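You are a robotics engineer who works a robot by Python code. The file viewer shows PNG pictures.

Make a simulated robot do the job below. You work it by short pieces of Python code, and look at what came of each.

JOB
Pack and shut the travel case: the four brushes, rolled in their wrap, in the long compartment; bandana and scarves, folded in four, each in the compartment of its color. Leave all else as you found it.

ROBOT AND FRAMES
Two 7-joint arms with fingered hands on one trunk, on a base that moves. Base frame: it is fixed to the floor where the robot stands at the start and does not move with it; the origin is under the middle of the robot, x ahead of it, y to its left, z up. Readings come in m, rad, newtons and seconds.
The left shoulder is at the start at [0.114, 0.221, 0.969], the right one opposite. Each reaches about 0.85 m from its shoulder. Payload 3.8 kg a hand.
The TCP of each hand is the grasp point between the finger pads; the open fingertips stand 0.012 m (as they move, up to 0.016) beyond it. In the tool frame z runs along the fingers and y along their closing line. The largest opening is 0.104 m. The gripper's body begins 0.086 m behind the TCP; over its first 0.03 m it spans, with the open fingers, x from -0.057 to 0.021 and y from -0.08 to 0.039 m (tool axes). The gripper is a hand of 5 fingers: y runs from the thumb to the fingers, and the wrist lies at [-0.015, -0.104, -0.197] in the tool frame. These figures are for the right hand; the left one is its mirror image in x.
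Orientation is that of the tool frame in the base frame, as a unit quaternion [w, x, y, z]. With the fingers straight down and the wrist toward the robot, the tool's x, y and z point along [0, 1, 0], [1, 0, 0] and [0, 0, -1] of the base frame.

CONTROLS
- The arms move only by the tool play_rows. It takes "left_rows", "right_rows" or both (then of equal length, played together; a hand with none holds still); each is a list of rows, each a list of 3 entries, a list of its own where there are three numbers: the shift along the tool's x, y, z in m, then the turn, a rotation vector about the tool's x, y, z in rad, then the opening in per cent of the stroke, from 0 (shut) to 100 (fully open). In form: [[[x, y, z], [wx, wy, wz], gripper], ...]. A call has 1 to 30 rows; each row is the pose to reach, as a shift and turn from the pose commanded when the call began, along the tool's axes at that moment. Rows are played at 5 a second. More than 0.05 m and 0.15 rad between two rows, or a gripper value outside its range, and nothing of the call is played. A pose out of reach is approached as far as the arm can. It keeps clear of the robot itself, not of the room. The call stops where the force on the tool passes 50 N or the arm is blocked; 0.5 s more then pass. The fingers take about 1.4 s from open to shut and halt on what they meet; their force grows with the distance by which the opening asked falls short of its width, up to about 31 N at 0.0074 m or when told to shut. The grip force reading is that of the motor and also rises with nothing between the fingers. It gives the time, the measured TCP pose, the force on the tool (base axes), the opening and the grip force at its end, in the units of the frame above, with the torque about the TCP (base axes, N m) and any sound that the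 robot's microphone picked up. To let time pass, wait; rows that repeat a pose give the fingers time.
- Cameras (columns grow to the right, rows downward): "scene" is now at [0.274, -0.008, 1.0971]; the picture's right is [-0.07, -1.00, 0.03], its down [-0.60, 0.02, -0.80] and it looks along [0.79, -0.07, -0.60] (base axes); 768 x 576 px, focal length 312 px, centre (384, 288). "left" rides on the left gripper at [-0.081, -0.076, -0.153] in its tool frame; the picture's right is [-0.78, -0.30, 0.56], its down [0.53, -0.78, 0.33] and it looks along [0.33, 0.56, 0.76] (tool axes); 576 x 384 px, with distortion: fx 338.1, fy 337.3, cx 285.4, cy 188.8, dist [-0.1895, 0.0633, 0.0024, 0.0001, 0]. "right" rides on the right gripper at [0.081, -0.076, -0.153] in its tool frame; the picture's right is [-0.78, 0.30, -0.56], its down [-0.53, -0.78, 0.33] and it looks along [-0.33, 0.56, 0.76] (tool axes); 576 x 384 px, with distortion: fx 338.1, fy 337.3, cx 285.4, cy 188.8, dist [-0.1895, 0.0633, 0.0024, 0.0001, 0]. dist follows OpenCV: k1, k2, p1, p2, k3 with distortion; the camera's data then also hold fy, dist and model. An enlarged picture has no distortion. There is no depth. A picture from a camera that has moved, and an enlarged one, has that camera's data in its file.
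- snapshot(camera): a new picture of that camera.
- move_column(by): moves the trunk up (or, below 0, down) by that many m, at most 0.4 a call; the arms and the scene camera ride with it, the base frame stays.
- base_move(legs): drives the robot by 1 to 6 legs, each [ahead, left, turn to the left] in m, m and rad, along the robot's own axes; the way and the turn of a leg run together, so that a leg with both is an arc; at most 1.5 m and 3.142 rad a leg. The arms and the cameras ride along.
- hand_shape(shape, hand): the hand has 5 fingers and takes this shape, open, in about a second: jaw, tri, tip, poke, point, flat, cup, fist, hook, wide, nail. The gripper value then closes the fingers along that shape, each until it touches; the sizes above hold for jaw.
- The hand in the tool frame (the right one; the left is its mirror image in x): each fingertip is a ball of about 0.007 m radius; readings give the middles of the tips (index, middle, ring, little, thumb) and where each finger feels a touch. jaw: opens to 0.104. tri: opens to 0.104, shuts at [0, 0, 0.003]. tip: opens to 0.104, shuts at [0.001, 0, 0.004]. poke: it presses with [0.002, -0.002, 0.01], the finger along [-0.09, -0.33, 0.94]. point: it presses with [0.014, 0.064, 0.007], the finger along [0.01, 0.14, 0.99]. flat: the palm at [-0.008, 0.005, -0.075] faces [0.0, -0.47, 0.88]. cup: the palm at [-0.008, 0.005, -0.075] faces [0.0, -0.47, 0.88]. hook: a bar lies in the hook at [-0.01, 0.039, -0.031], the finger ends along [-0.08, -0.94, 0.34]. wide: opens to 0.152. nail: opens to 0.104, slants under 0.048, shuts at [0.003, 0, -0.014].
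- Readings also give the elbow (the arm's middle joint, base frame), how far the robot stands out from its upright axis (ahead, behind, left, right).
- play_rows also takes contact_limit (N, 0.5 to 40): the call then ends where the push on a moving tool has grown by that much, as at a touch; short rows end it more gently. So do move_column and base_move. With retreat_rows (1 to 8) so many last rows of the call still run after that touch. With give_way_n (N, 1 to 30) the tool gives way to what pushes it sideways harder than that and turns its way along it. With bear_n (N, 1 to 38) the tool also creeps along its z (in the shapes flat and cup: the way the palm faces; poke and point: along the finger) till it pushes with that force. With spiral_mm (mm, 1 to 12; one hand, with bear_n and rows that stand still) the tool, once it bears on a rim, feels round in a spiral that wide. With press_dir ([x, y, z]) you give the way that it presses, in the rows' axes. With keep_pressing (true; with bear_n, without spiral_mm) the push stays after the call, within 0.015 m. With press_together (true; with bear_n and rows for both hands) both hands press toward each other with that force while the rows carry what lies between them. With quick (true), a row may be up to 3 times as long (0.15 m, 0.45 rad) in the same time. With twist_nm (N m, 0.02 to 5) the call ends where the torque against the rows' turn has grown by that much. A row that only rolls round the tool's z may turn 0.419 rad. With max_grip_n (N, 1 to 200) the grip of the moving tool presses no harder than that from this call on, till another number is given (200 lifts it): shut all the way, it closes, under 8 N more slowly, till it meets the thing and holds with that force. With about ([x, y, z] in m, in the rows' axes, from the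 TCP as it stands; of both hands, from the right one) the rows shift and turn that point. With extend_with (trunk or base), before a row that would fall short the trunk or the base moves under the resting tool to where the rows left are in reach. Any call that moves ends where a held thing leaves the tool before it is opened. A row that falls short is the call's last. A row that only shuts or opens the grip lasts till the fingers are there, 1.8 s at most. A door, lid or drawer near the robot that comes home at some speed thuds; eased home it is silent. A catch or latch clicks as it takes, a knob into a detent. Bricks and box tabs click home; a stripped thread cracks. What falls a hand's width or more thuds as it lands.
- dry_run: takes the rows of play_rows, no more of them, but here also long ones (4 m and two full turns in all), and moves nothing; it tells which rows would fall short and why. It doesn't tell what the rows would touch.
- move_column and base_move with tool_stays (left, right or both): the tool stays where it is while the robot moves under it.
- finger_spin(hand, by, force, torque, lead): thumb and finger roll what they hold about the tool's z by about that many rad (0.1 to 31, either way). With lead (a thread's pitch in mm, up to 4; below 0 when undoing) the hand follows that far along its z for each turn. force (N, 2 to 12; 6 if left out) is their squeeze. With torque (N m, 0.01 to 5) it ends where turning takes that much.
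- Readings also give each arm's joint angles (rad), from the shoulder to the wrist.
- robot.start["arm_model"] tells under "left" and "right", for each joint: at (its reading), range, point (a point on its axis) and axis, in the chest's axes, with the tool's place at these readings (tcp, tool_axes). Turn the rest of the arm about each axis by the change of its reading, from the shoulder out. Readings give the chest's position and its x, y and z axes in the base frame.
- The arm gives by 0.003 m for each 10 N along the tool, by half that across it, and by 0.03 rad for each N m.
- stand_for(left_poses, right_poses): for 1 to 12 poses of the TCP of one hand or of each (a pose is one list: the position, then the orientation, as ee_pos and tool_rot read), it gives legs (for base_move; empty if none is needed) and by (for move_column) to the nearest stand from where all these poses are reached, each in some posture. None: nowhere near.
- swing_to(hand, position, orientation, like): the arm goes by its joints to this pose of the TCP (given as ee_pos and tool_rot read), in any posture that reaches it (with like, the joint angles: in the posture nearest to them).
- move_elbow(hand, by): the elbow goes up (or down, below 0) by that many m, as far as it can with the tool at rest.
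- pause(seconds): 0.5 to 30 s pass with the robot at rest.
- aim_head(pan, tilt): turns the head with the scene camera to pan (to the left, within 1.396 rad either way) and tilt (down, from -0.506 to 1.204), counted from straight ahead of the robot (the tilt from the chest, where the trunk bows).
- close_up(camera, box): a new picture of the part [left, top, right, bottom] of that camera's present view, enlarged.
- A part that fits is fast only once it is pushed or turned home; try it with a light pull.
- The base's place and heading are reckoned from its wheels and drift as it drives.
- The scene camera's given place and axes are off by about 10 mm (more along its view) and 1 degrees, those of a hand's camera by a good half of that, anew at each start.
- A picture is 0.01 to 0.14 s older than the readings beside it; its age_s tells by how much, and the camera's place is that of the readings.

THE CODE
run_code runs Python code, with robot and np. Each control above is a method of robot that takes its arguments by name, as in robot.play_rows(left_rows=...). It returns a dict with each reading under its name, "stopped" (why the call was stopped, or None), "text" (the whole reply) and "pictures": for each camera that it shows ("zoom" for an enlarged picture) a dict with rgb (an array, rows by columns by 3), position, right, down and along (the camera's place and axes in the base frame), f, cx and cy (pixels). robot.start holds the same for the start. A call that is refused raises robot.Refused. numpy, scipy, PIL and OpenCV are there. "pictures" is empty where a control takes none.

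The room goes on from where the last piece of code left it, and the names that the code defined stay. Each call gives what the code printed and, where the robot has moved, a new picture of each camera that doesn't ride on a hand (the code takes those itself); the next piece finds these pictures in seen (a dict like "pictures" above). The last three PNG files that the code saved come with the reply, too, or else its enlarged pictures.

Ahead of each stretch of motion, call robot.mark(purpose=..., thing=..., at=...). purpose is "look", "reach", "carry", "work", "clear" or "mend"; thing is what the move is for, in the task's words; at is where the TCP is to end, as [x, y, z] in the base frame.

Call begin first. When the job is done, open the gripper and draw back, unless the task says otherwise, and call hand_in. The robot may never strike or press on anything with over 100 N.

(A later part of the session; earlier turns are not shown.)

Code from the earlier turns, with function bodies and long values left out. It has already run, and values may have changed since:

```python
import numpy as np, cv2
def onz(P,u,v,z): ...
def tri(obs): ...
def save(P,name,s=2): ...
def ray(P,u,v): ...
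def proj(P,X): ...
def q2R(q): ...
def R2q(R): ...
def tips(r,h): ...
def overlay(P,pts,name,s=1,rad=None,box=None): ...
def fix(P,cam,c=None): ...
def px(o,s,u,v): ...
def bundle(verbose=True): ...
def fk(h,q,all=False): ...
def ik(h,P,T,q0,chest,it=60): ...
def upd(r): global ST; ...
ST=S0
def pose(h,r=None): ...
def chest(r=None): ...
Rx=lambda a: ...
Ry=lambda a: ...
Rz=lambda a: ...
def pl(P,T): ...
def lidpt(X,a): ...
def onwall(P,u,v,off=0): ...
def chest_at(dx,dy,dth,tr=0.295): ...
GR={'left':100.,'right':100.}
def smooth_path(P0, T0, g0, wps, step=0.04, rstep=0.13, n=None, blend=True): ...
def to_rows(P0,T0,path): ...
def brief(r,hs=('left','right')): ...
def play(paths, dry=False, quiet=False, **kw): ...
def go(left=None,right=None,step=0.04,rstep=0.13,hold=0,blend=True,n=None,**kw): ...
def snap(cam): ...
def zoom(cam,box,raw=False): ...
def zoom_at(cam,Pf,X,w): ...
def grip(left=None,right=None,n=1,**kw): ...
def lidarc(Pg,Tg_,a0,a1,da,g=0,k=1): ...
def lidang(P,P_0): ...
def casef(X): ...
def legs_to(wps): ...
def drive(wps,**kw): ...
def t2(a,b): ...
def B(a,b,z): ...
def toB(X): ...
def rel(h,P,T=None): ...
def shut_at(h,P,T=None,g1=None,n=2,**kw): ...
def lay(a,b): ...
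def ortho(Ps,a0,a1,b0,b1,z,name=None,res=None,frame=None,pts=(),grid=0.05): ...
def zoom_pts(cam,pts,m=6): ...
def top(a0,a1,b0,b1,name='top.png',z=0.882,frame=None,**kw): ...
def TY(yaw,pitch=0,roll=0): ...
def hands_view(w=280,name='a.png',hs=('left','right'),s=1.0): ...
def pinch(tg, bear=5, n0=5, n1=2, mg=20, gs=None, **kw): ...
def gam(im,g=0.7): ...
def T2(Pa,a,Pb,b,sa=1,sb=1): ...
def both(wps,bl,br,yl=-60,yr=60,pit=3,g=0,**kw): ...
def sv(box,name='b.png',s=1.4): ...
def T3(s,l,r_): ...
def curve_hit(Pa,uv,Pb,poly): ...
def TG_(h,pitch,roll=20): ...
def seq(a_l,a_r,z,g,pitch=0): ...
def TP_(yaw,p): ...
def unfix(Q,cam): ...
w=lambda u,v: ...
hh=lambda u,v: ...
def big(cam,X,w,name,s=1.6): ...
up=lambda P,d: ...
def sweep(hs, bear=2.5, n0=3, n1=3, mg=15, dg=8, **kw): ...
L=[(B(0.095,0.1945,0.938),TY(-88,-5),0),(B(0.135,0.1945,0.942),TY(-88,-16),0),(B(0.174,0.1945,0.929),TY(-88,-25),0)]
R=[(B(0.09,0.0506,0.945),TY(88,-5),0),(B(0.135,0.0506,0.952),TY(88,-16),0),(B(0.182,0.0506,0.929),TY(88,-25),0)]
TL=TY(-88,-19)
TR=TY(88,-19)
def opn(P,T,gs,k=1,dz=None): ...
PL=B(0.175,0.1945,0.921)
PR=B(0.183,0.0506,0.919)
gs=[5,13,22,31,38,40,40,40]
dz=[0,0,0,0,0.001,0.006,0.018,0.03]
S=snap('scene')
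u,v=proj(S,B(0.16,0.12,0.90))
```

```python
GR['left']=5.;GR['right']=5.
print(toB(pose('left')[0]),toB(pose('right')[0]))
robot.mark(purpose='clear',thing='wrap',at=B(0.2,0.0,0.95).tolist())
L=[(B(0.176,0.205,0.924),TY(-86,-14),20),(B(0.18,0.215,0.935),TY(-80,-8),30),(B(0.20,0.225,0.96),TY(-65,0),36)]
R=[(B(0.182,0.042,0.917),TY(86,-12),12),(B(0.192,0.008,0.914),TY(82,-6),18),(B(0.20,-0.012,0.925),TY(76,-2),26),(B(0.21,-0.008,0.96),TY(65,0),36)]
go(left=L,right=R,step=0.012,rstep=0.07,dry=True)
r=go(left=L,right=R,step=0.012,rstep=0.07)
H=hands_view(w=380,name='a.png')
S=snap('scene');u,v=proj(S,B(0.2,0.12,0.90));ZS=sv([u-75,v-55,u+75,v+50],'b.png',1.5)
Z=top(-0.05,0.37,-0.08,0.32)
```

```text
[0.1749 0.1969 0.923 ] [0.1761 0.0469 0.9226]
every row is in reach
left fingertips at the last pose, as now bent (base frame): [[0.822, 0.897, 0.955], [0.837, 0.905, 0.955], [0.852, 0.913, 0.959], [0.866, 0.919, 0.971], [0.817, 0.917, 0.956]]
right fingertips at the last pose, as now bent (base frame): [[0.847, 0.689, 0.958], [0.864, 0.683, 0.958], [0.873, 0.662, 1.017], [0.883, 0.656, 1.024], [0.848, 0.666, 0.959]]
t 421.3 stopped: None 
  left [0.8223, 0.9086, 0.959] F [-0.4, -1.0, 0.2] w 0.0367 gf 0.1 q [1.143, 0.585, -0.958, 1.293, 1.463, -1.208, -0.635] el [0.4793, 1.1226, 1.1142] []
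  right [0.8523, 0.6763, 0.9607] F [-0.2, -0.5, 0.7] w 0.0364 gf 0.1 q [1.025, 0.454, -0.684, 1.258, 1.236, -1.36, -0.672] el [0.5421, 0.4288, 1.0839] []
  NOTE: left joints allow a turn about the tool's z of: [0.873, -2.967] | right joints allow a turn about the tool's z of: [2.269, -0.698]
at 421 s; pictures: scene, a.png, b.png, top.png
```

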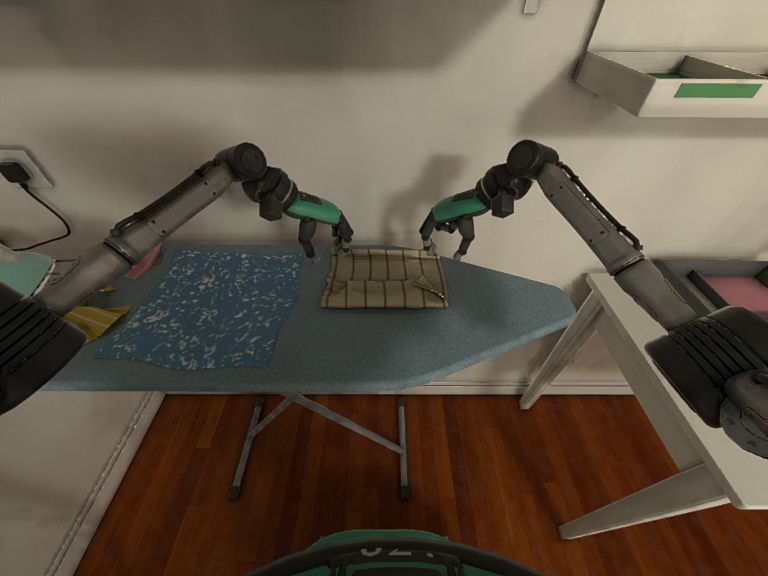

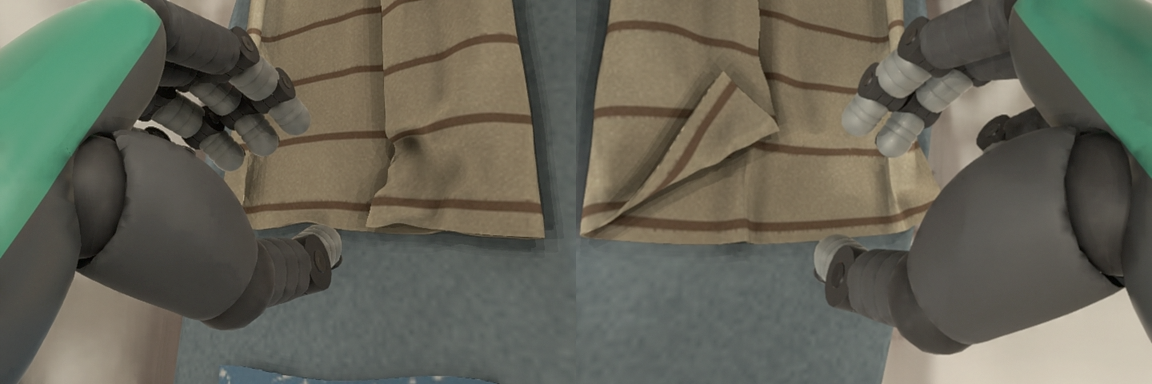

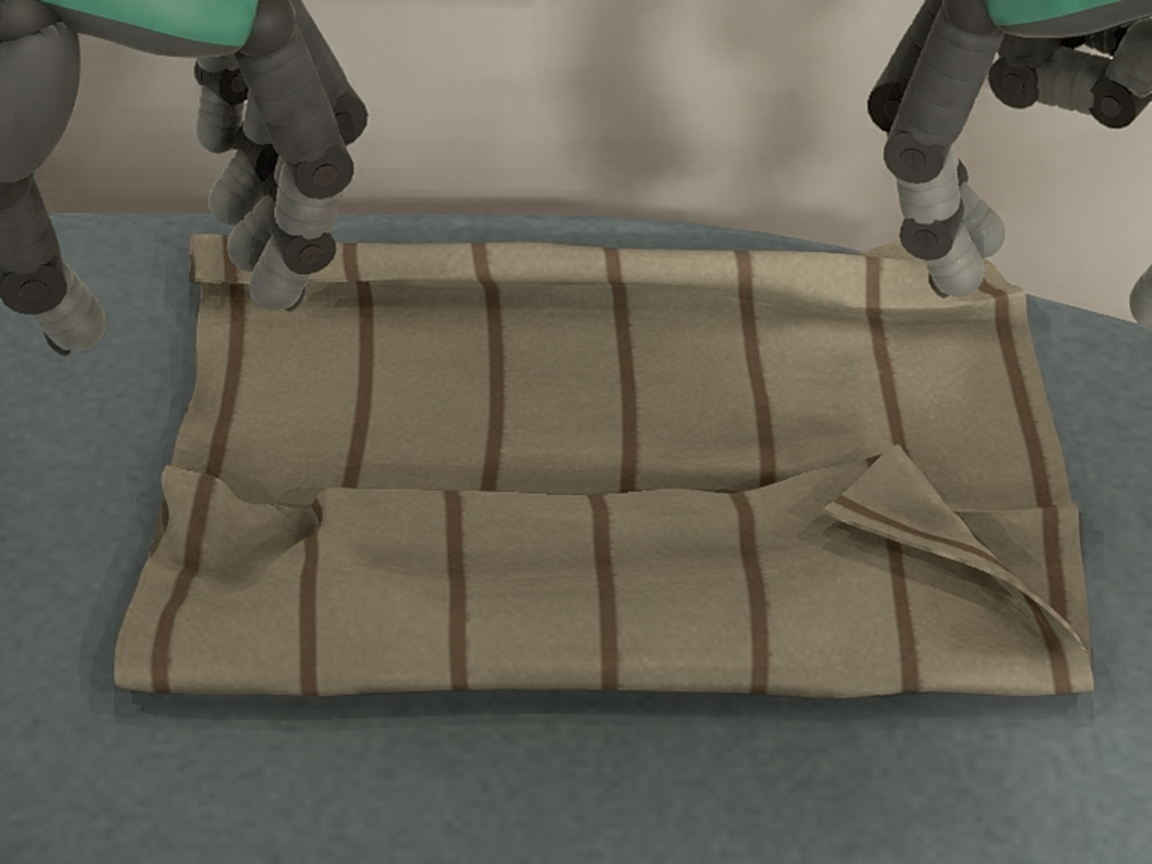

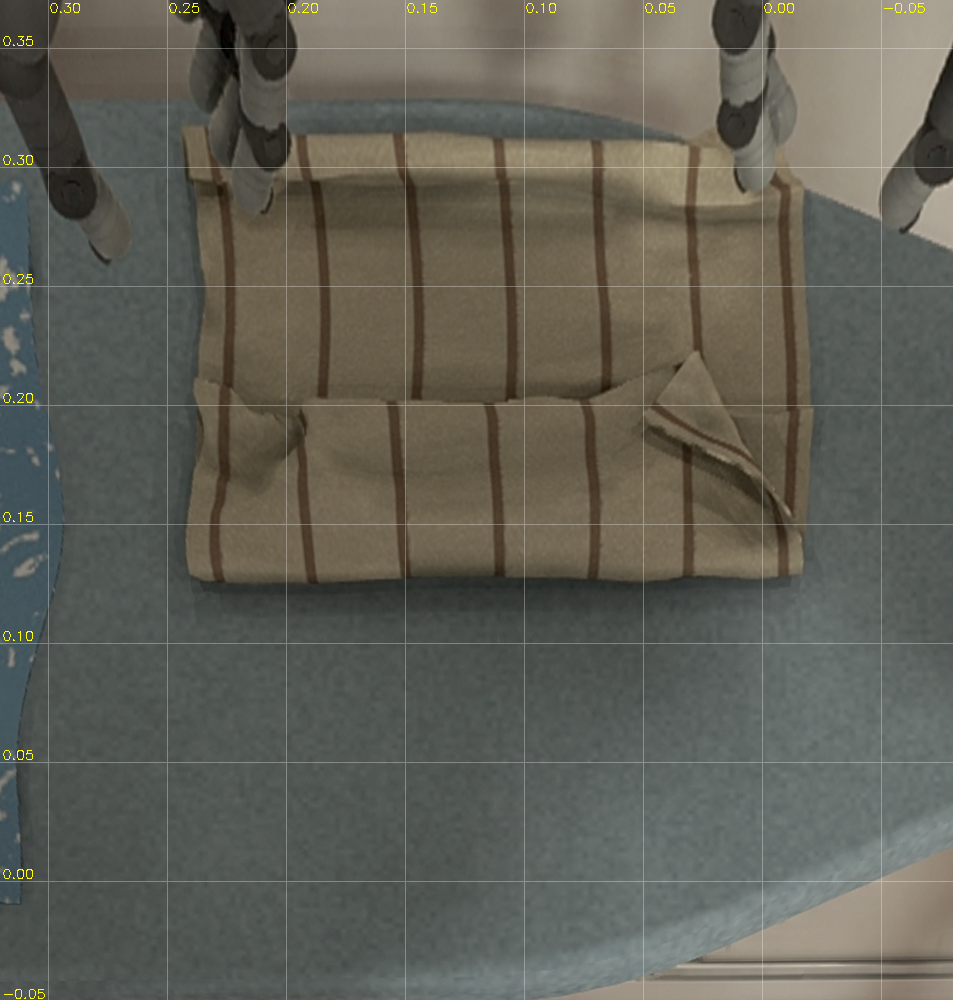

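```python
robot.mark(purpose='work',thing='wrap',at=B(0.20,-0.005,0.908).tolist())
TR=TY(45,3)
R=[(B(0.165,0.055,0.945),TY(50,3),0),(B(0.152,0.060,0.9175),TR,0),(B(0.172,0.032,0.9165),TR,0),(B(0.20,-0.004,0.909),TR,0),(B(0.215,-0.012,0.92),TY(35,6),0)]
r=go(right=R,step=0.012,rstep=0.08)
robot.mark(purpose='reach',thing='wrap',at=B(0.285,0.003,0.945).tolist())
r=go(left=[(B(0.283,0.226,0.945),TY(-10,8),44)],right=[(B(0.24,-0.006,0.945),TY(25,8),25),(B(0.28,0.002,0.945),TY(18,8),44)],step=0.02,rstep=0.13)
H=hands_view(w=300,name='a.png')
S=snap('scene');u,v=proj(S,B(0.23,0.11,0.90));ZS=sv([u-75,v-55,u+75,v+50],'b.png',1.5)
Z=top(-0.05,0.37,-0.08,0.32)
```

```text
t 425.8 stopped: None 
  right [0.8568, 0.6733, 0.9205] F [-0.1, 0.9, 0.2] w 0.0001 gf 15.0 q [0.805, 0.527, -0.686, 1.541, 0.799, -1.107, -0.038] el [0.5017, 0.4081, 1.0417] []
  NOTE: right joints allow a turn about the tool's z of: [2.618, -1.396]
t 428.5 stopped: None 
  left [0.9054, 0.914, 0.9455] F [0.1, 0.7, 0.2] w 0.0442 gf 0.0 q [1.122, 0.485, -1.037, 1.323, 0.637, -1.03, 0.583] el [0.4905, 1.0933, 1.1013] []
  right [0.9227, 0.6927, 0.9441] F [-0.1, 0.3, -0.2] w 0.0447 gf 0.0 q [0.939, 0.344, -0.695, 1.314, 0.525, -1.101, 0.246] el [0.5349, 0.4594, 1.0577] []
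  NOTE: left joints allow a turn about the tool's z of: [1.222, -1.571] | right joints allow a turn about the tool's z of: [1.571, -1.047]
at 428 s; pictures: scene, a.png, b.png, top.png
```

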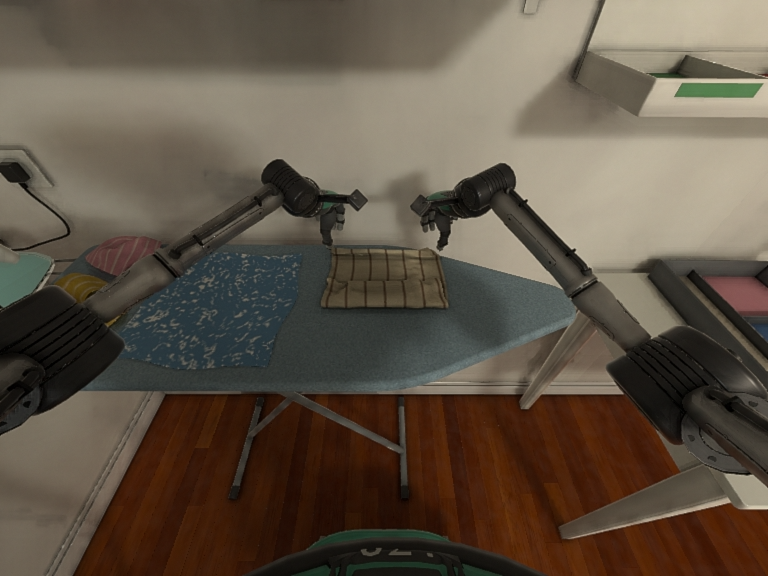

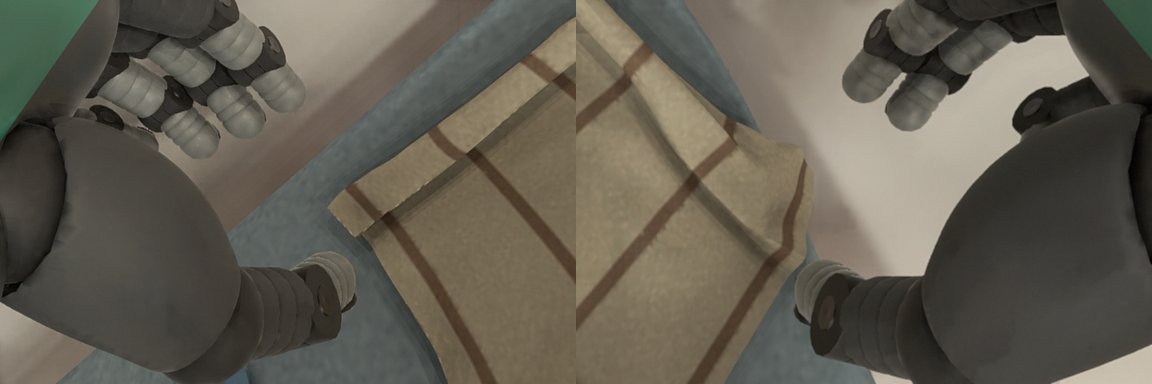

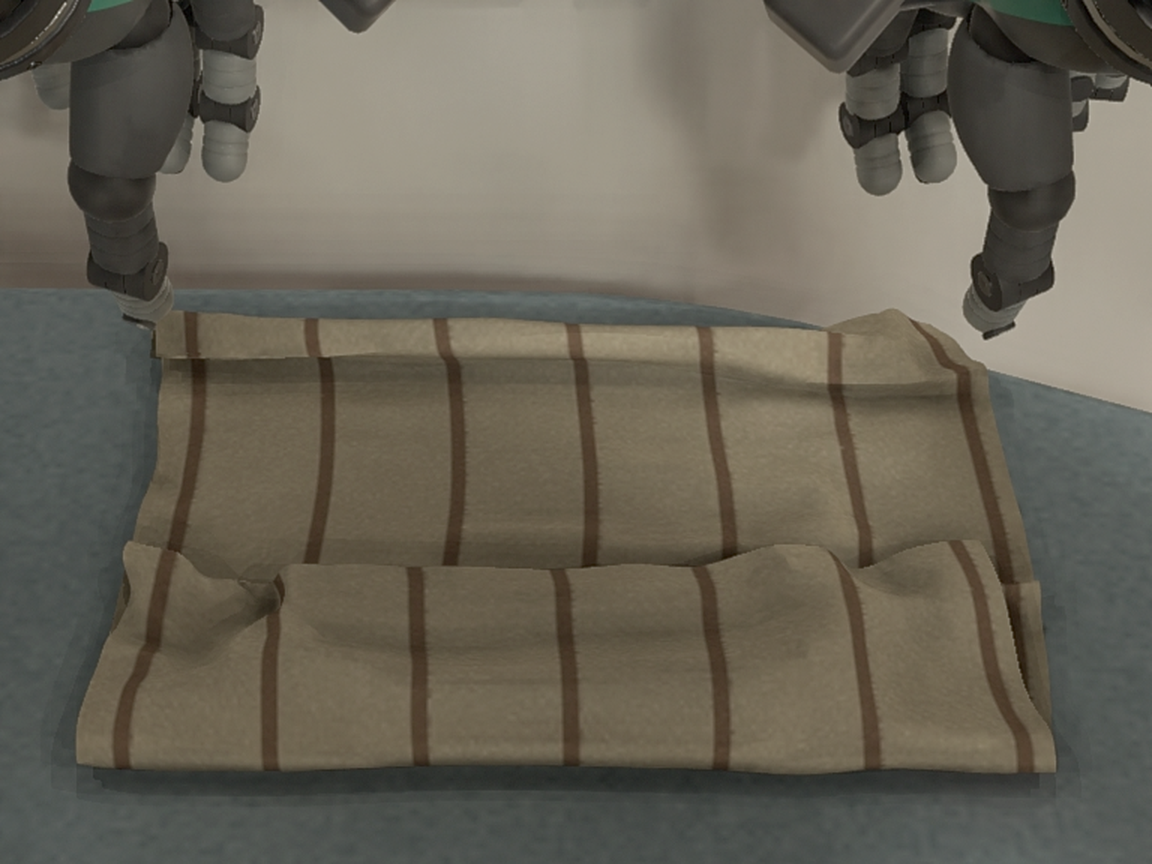

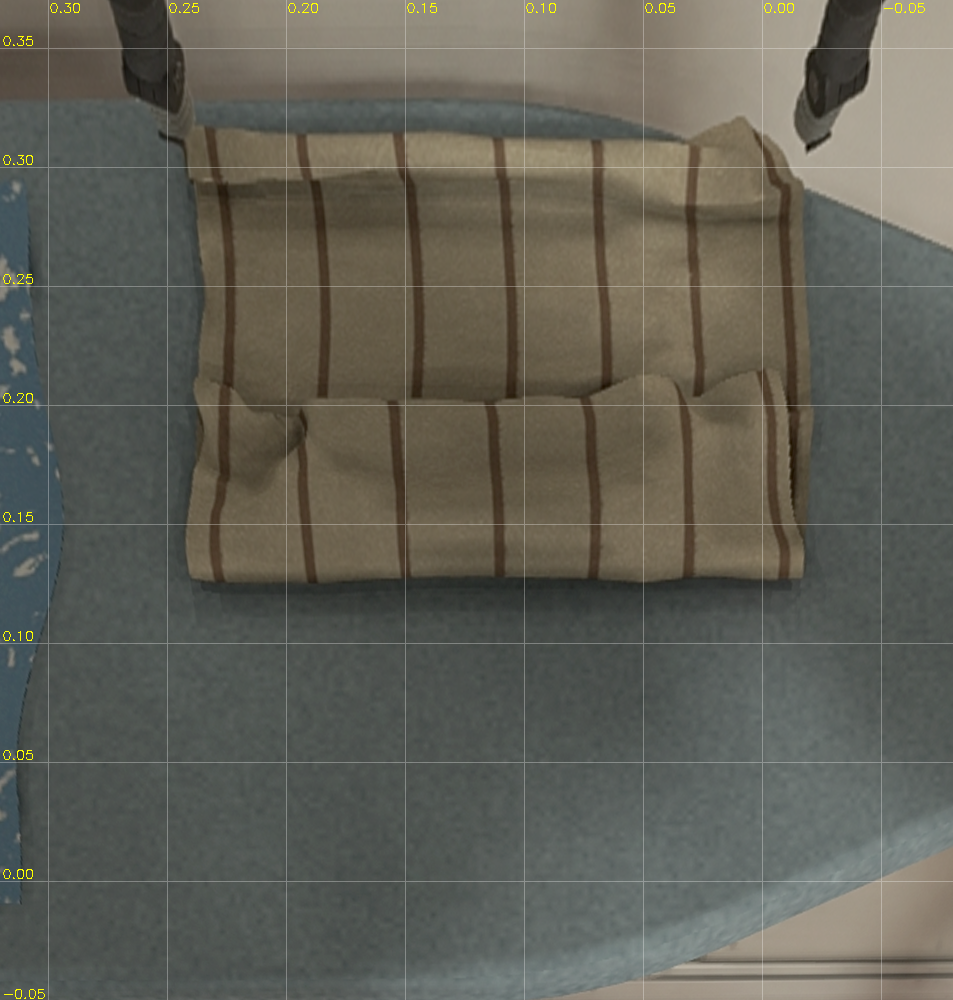

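```python
ZL=big('left',B(0.29,0.21,0.89),130,'a.png')
ZR=big('right',B(0.29,0.015,0.89),150,'c.png')
```

```text
at 428 s; pictures: a.png, c.png
```

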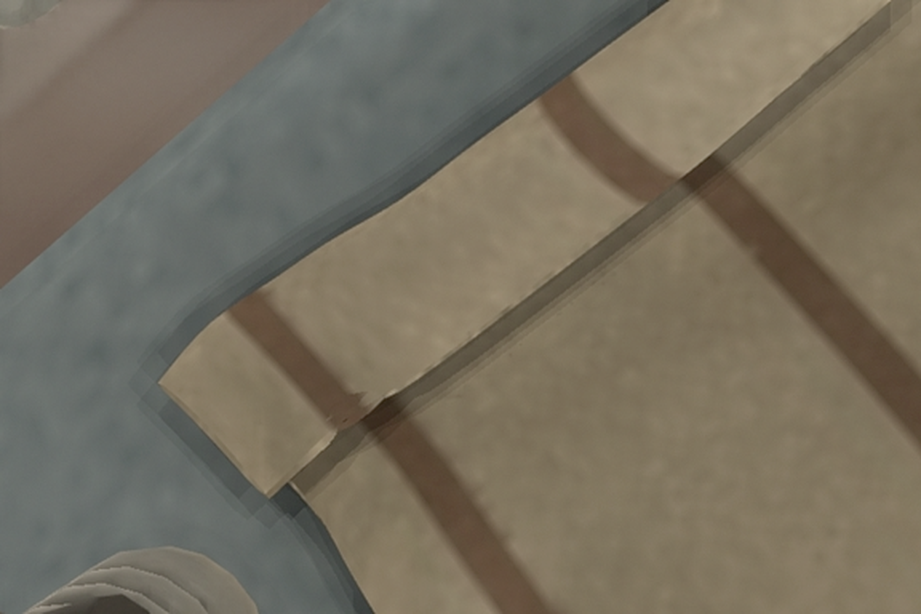

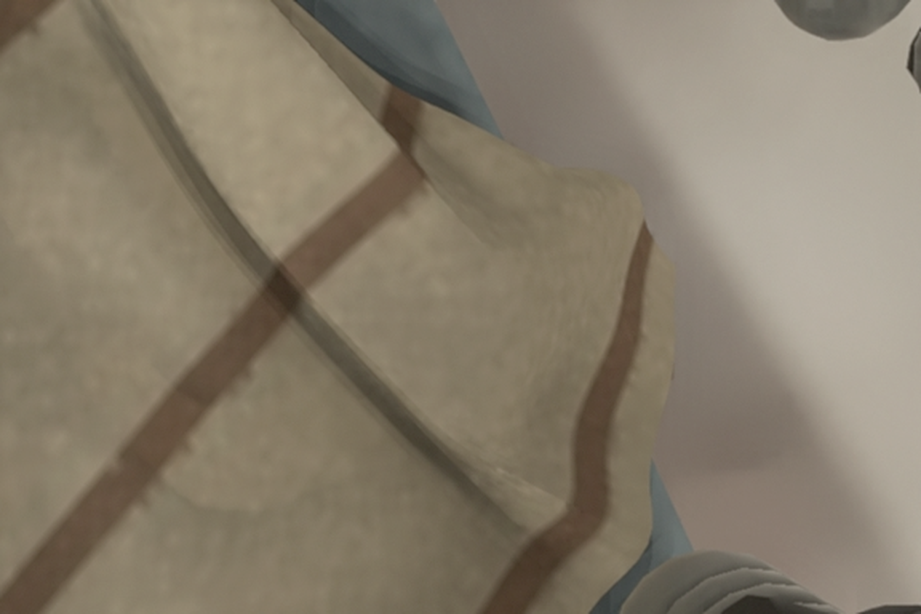

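```python
for n,a,b in [('L corner',(158,383),(160,311)),('L near corner',(269,497),(158,358)),('L edge s1',(245,302),(191,312)),('L edge s2',(555,85),(311,319)),('L crest s2',(660,193),(319,356)),('L base s2',(705,172),(328,362))]:
    print(n,T2(ZL,a,ZS,b,1.6,1.5))
for n,a,b in [('R peak',(632,186),(897,311)),('R s7 far',(645,225),(915,321)),('R s7 bend',(590,515),(962,370)),('R s6 crest',(412,163),(835,335)),('R s6 base',(283,285),(837,388))]:
    print(n,T2(ZR,a,ZS,b,1.6,1.5))
```

```text
L corner (array([0.299 , 0.2383, 0.8963]), [array([ 4.2, -0.7]), array([-1.3, -0.9])])
L near corner (array([0.2872, 0.2379, 0.8869]), [array([-0.8,  0.2]), array([0.2, 0.1])])
L edge s1 (array([0.3034, 0.2288, 0.8918]), [array([-2.6,  0.7]), array([0.8, 0.5])])
L edge s2 (array([0.2988, 0.1902, 0.8931]), [array([-6.7,  4.5]), array([2.7, 0.4])])
L crest s2 (array([0.2842, 0.1876, 0.8907]), [array([-1.9,  1.3]), array([0.8, 0.1])])
L base s2 (array([0.2844, 0.1843, 0.888 ]), [array([-6.1,  4.6]), array([2.5, 0.2])])
R peak (array([0.3227, 0.0068, 0.8794]), [array([-0.7, -0.5]), array([ 0.4, -0.1])])
R s7 far (array([0.3245, 0.0006, 0.8738]), [array([0.9, 0.6]), array([-0.4,  0.1])])
R s7 bend (array([ 0.2815, -0.0087,  0.8898]), [array([-3.7, -1.9]), array([ 1.4, -0.6])])
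R s6 crest (array([0.2932, 0.0299, 0.8932]), [array([-0.6, -0.7]), array([0.3, 0. ])])
R s6 base (array([0.2777, 0.0298, 0.8851]), [array([-0.3, -0.3]), array([0.1, 0. ])])
at 428 s; pictures: none, as the robot has not moved
```

```python
TL=TY(-6,1);TR=TY(14,0)
PL=B(0.294,0.225,0.8965);PR=B(0.290,0.008,0.8955)
robot.mark(purpose='reach',thing='wrap',at=PR.tolist())
L=[(up(PL,0.02),TL,30),(PL,TL,30)];R=[(up(PR,0.02),TR,32),(PR,TR,32)]
go(left=L,right=R,step=0.02,dry=True)
r=go(left=L,right=R,step=0.018)
print([toB(t).round(4) for t in tips(ST,'left')],[toB(t).round(4) for t in tips(ST,'right')])
H=hands_view(w=200,name='b.png')
if not r['stopped'] and 'out of reach' not in r['text']:
    r=sweep({'left':-0.8,'right':-0.8},bear=2,n0=2)
    H=hands_view(w=200,name='a.png')
```

```text
every row is in reach
left fingertips at the last pose, as now bent (base frame): [[0.946, 0.91, 0.893], [0.947, 0.927, 0.893], [0.947, 0.944, 0.897], [0.949, 0.959, 0.909], [0.886, 0.918, 0.893]]
right fingertips at the last pose, as now bent (base frame): [[0.957, 0.717, 0.893], [0.963, 0.7, 0.893], [0.933, 0.673, 0.952], [0.936, 0.662, 0.959], [0.902, 0.689, 0.894]]
t 429.7 stopped: None 
  left [0.9155, 0.9163, 0.8977] F [0.2, 0.6, 0.7] w 0.0322 gf 0.0 q [1.133, 0.358, -1.044, 1.065, 0.674, -1.019, 0.539] el [0.5068, 1.0603, 1.0962] []
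  right [0.9329, 0.699, 0.8953] F [0.8, 0.0, -0.1] w 0.0314 gf 0.1 q [1.0, 0.227, -0.707, 1.035, 0.541, -1.087, 0.234] el [0.5443, 0.4944, 1.0662] []
  NOTE: left joints allow a turn about the tool's z of: [0.873, -1.047] | right joints allow a turn about the tool's z of: [1.222, -0.698]
[array([0.3158, 0.2172, 0.8938]), array([0.3172, 0.2337, 0.8939]), array([0.3203, 0.2512, 0.8983]), array([0.3236, 0.266 , 0.9102]), array([0.2705, 0.2279, 0.8943])] [array([0.3129, 0.0214, 0.8914]), array([0.3174, 0.0042, 0.8913]), array([ 0.2908, -0.019 ,  0.9516]), array([ 0.2918, -0.0298,  0.9574]), array([0.2674, 0.0015, 0.8924])]
t 432.2 stopped: None 
  left [0.9018, 0.9163, 0.8936] F [0.6, -1.2, 2.6] w 0.0001 gf 15.1 q [1.103, 0.396, -1.044, 1.147, 0.654, -1.037, 0.576] el [0.4974, 1.0721, 1.0888] []
  right [0.92, 0.695, 0.8923] F [0.4, 0.2, 4.9] w 0.0 gf 13.6 q [0.953, 0.264, -0.703, 1.126, 0.529, -1.108, 0.262] el [0.5367, 0.4858, 1.0558] []
  NOTE: left joints allow a turn about the tool's z of: [1.047, -1.222] | right joints allow a turn about the tool's z of: [1.222, -0.873]
at 433 s; pictures: scene, b.png, a.png
```

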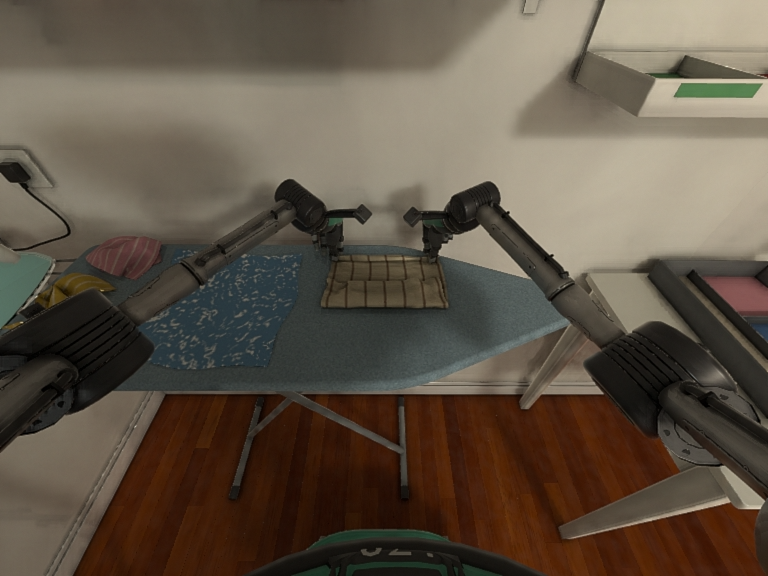

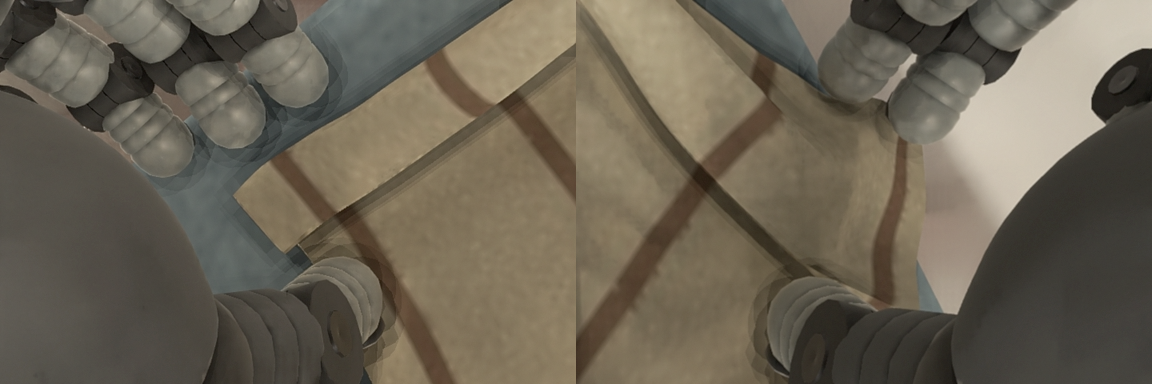

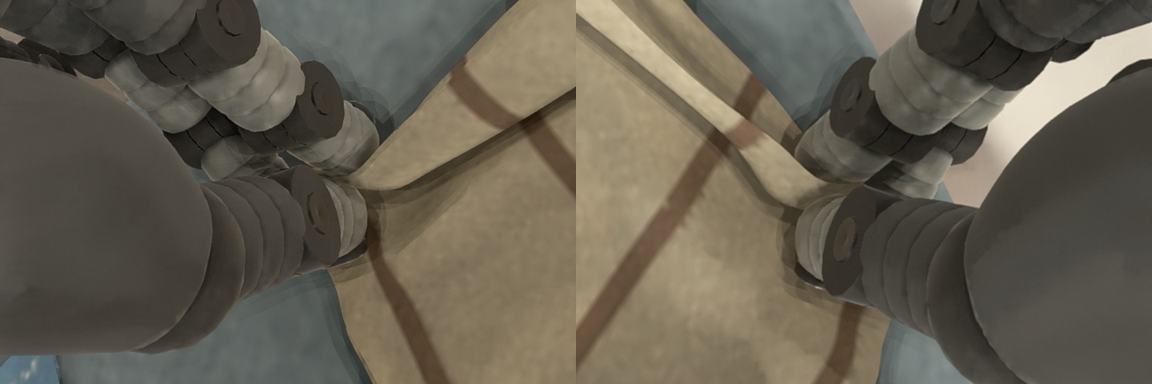

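```python
bl=toB(pose('left')[0])[1];br=toB(pose('right')[0])[1];print(bl,br)
robot.mark(purpose='work',thing='wrap',at=B(0.118,br,0.925).tolist())
arc=[(0.266,0.93),(0.228,0.962),(0.182,0.966),(0.142,0.95),(0.118,0.926)]
L=[(B(a,bl,z),TY(-6-2*(i+1),1+5*(i+1)),0) for i,(a,z) in enumerate(arc)]
R=[(B(a,br-0.001*i,z),TY(14+1*(i+1),5*(i+1)),0) for i,(a,z) in enumerate(arc)]
go(left=L,right=R,step=0.017,dry=True)
r=go(left=L,right=R,step=0.017)
H=hands_view(w=380,name='a.png')
S=snap('scene');u,v=proj(S,B(0.15,0.11,0.90));ZS=sv([u-75,v-55,u+75,v+50],'b.png',1.5)
Z=top(-0.05,0.37,-0.08,0.32)
```

```text
0.22670072281373557 0.004656601608024823
every row is in reach
left fingertips at the last pose, as now bent (base frame): [[0.745, 0.892, 0.92], [0.749, 0.913, 0.922], [0.745, 0.929, 0.927], [0.745, 0.944, 0.941], [0.736, 0.903, 0.916]]
right fingertips at the last pose, as now bent (base frame): [[0.761, 0.685, 0.922], [0.766, 0.672, 0.923], [0.738, 0.649, 0.981], [0.739, 0.639, 0.988], [0.753, 0.673, 0.918]]
t 436.1 stopped: None 
  left [0.7413, 0.9006, 0.9239] F [-0.2, -3.8, 0.2] w 0.0001 gf 14.4 q [0.665, 0.916, -1.044, 2.15, 0.002, -0.986, 1.033] el [0.3618, 1.1873, 1.0649] []
  right [0.7596, 0.6785, 0.9242] F [0.6, 3.3, -0.3] w 0.0 gf 15.2 q [0.354, 0.688, -0.681, 2.15, 0.042, -1.023, 0.635] el [0.4041, 0.3581, 0.9971] []
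  NOTE: left joints allow a turn about the tool's z of: [4.363, -1.92] | right joints allow a turn about the tool's z of: [1.745, -4.189]
at 438 s; pictures: scene, a.png, b.png, top.png
```

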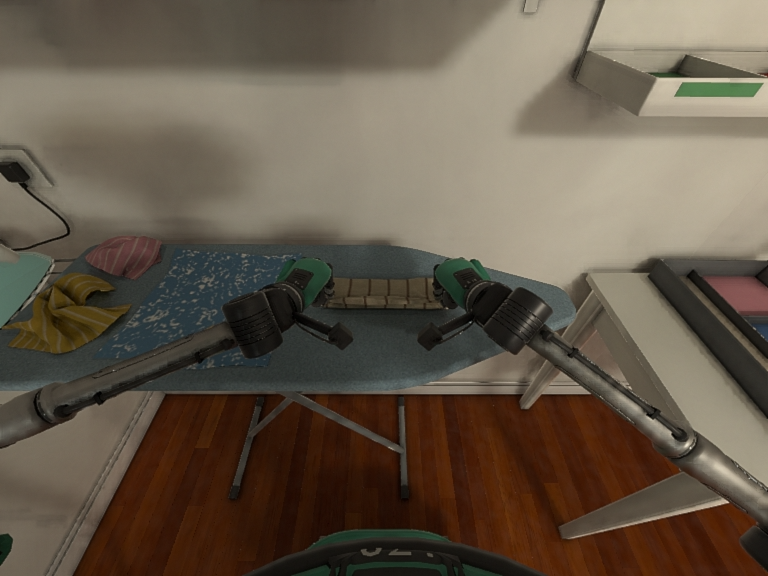

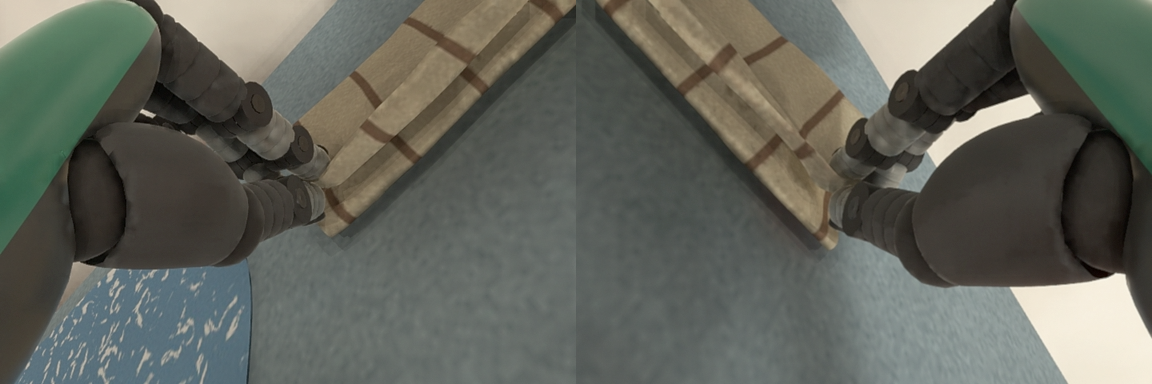

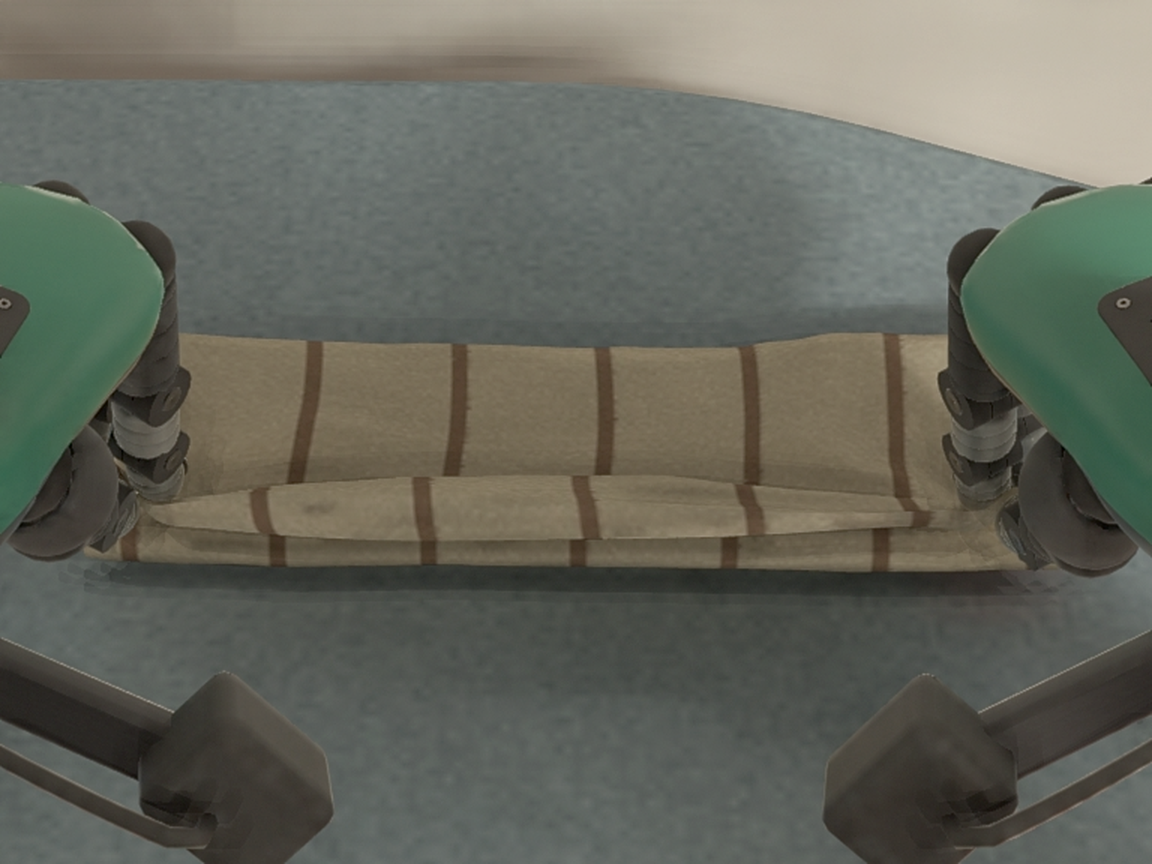

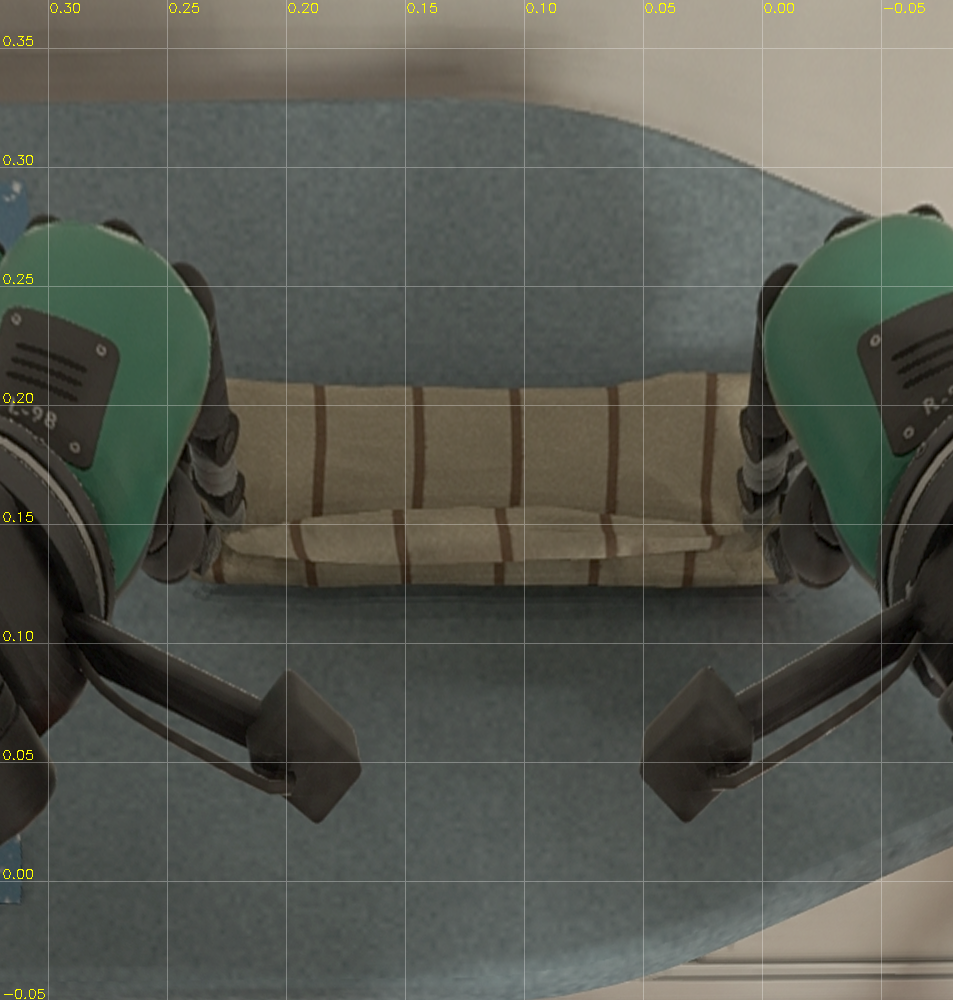

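```python
robot.mark(purpose='work',thing='wrap',at=B(0.097,0.004,0.897).tolist())
TL=TY(-14,12);TR=TY(18,12)
bl,br=0.2245,0.004
r=go(left=[(B(0.103,bl,0.912),TY(-15,19),0),(B(0.097,bl,0.897),TL,0)],right=[(B(0.103,br,0.912),TY(18,19),0),(B(0.097,br,0.897),TR,0)],step=0.008,rstep=0.06)
H=hands_view(w=300,name='a.png')
S=snap('scene');u,v=proj(S,B(0.13,0.11,0.90));ZS=sv([u-75,v-55,u+75,v+50],'b.png',1.5)
Z=top(-0.05,0.37,-0.08,0.32)
```

```text
t 439.2 stopped: None 
  left [0.72, 0.8993, 0.8976] F [0.2, -3.8, -0.4] w 0.0001 gf 15.3 q [0.728, 0.895, -1.065, 2.117, 0.288, -1.096, 0.956] el [0.3721, 1.1833, 1.0696] []
  right [0.739, 0.6767, 0.8974] F [-0.5, 2.1, -0.7] w 0.0 gf 15.0 q [0.393, 0.665, -0.686, 2.114, 0.232, -1.166, 0.592] el [0.4168, 0.3639, 1.0012] []
  NOTE: left joints allow a turn about the tool's z of: [3.84, -1.222] | right joints allow a turn about the tool's z of: [1.745, -3.84]
at 439 s; pictures: scene, a.png, b.png, top.png
```

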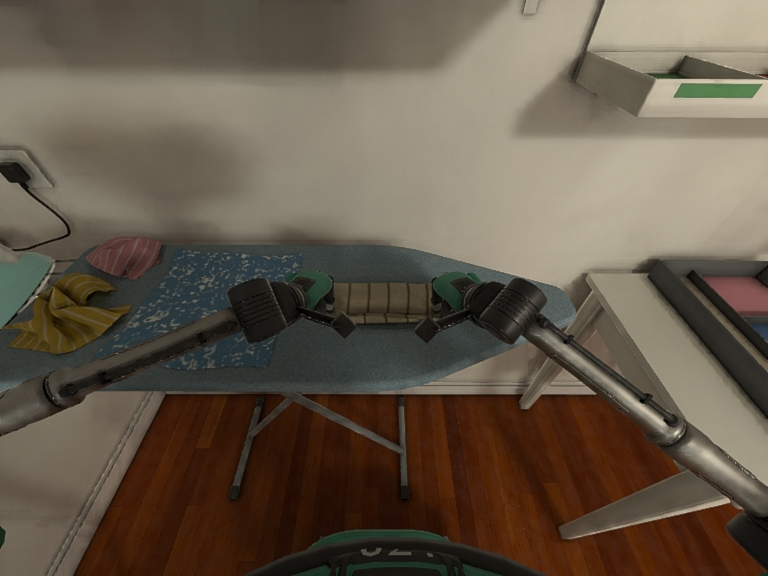

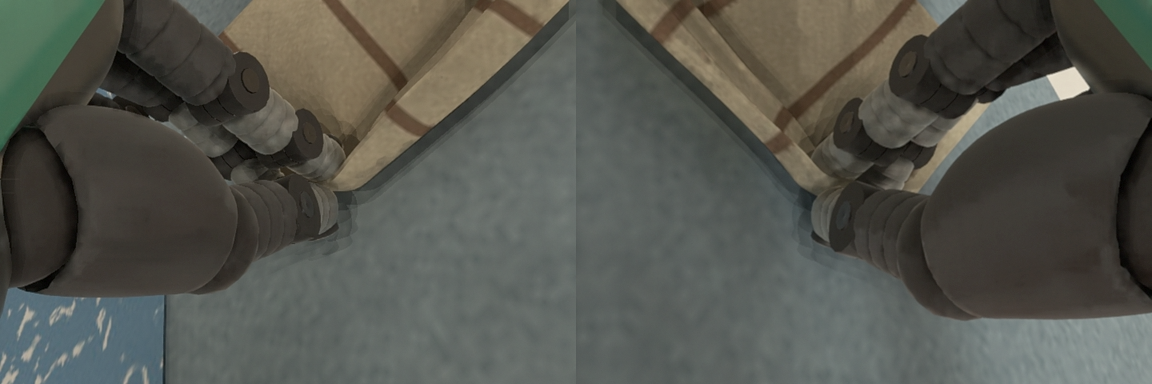

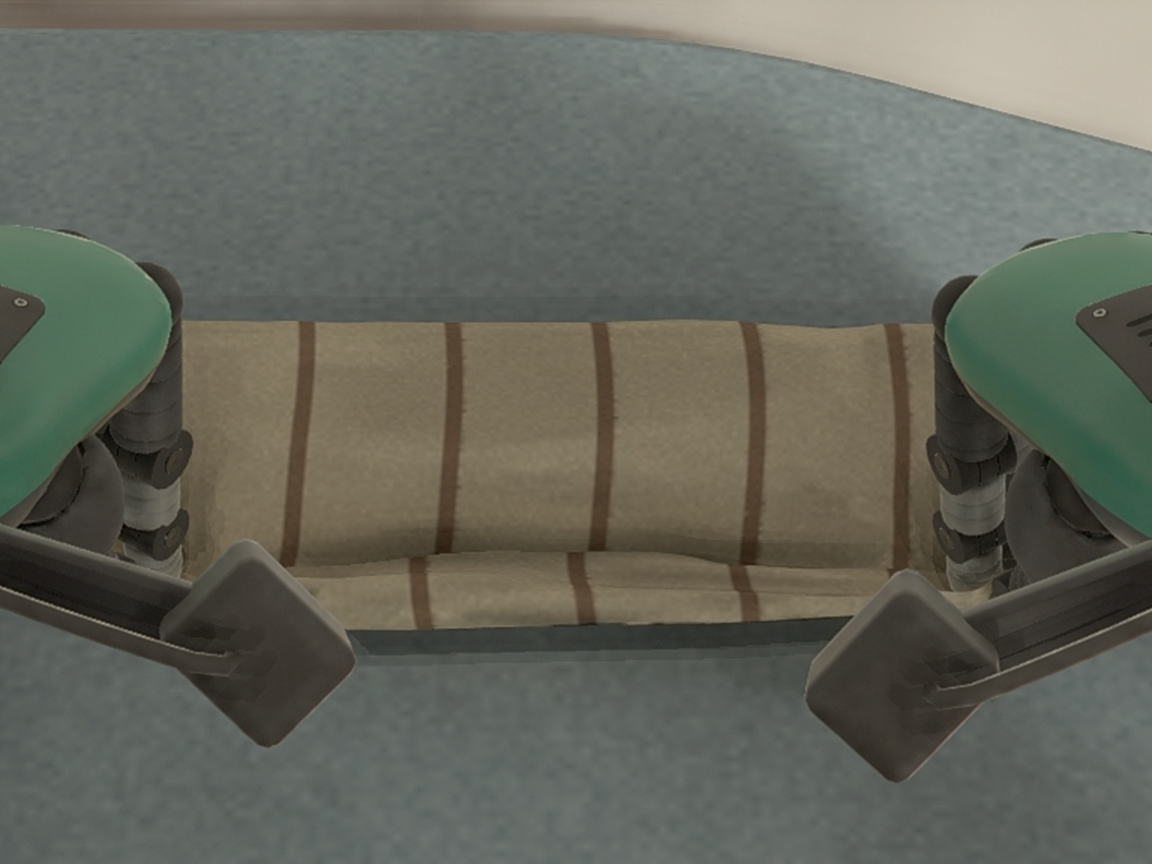

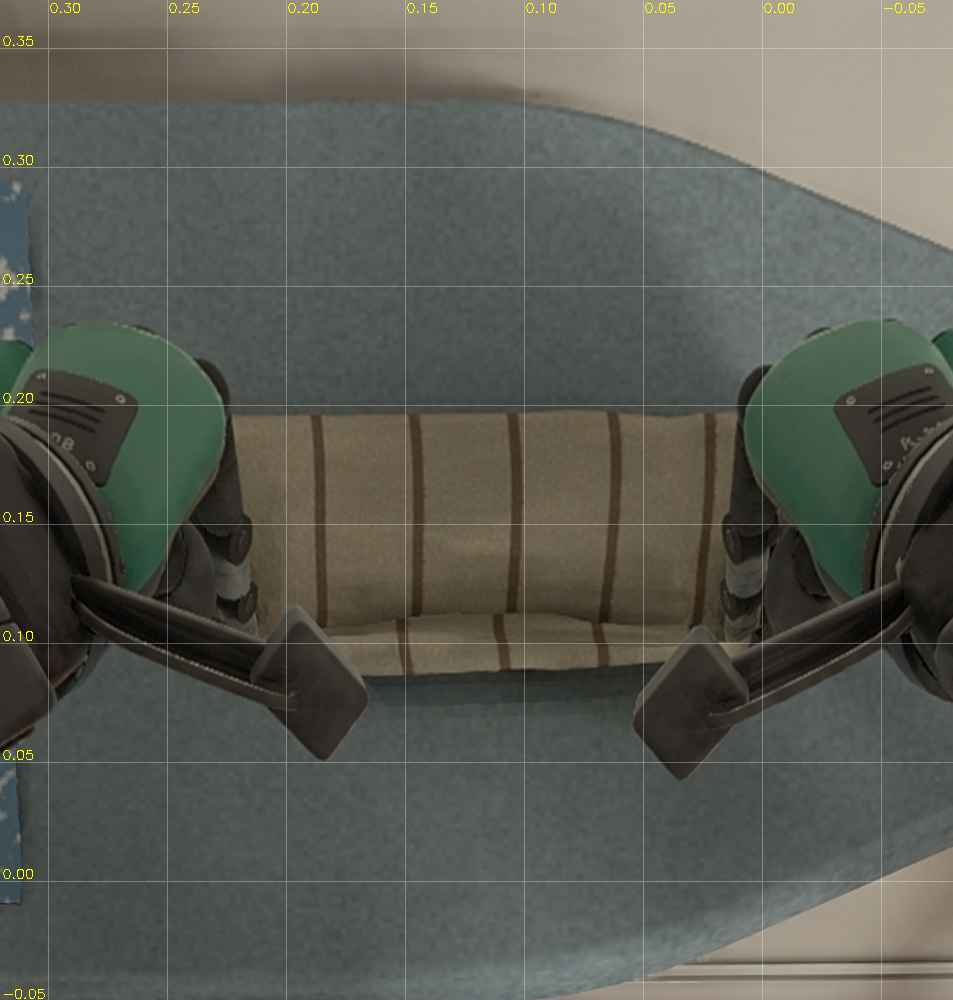

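```python
robot.mark(purpose='work',thing='wrap',at=B(0.05,0.004,0.898).tolist())
def path(h,b,y):
    w=[(0.095,0.8975,11,5),(0.091,0.898,9,13),(0.087,0.898,6,21),(0.080,0.898,4,24),(0.070,0.898,3,24),(0.060,0.898,3,24),(0.052,0.899,3,24),(0.046,0.906,4,24),(0.044,0.922,5,24),(0.046,0.945,6,24),(0.05,0.96,6,24)]
    return [(B(a,b,z),TY(y,p),g) for a,z,p,g in w]
pa={'left':path('left',bl,-14),'right':path('right',br,18)}
play(pa,dry=True)
r=play(pa)
H=hands_view(w=380,name='a.png')
S=snap('scene');u,v=proj(S,B(0.13,0.11,0.90));ZS=sv([u-75,v-55,u+75,v+50],'b.png',1.5)
Z=top(-0.05,0.37,-0.08,0.32)
```

```text
every row is in reach
left fingertips at the last pose, as now bent (base frame): [[0.676, 0.884, 0.955], [0.68, 0.905, 0.955], [0.678, 0.921, 0.96], [0.682, 0.937, 0.973], [0.667, 0.895, 0.955]]
right fingertips at the last pose, as now bent (base frame): [[0.694, 0.683, 0.957], [0.698, 0.67, 0.957], [0.692, 0.65, 1.027], [0.695, 0.639, 1.031], [0.684, 0.672, 0.956]]
t 442.0 stopped: None 
  left [0.6746, 0.8937, 0.9595] F [-0.8, -0.1, 0.1] w 0.0254 gf 0.0 q [0.812, 0.946, -0.974, 2.304, 0.553, -1.335, 0.92] el [0.3804, 1.1974, 1.0938] []
  right [0.6942, 0.6758, 0.9607] F [-0.2, 0.1, 0.4] w 0.0259 gf 0.1 q [0.482, 0.684, -0.628, 2.297, 0.429, -1.477, 0.614] el [0.4302, 0.3578, 1.0146] []
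  NOTE: left joints allow a turn about the tool's z of: [3.84, -0.873] | right joints allow a turn about the tool's z of: [1.222, -3.84]
at 442 s; pictures: scene, a.png, b.png, top.png
```

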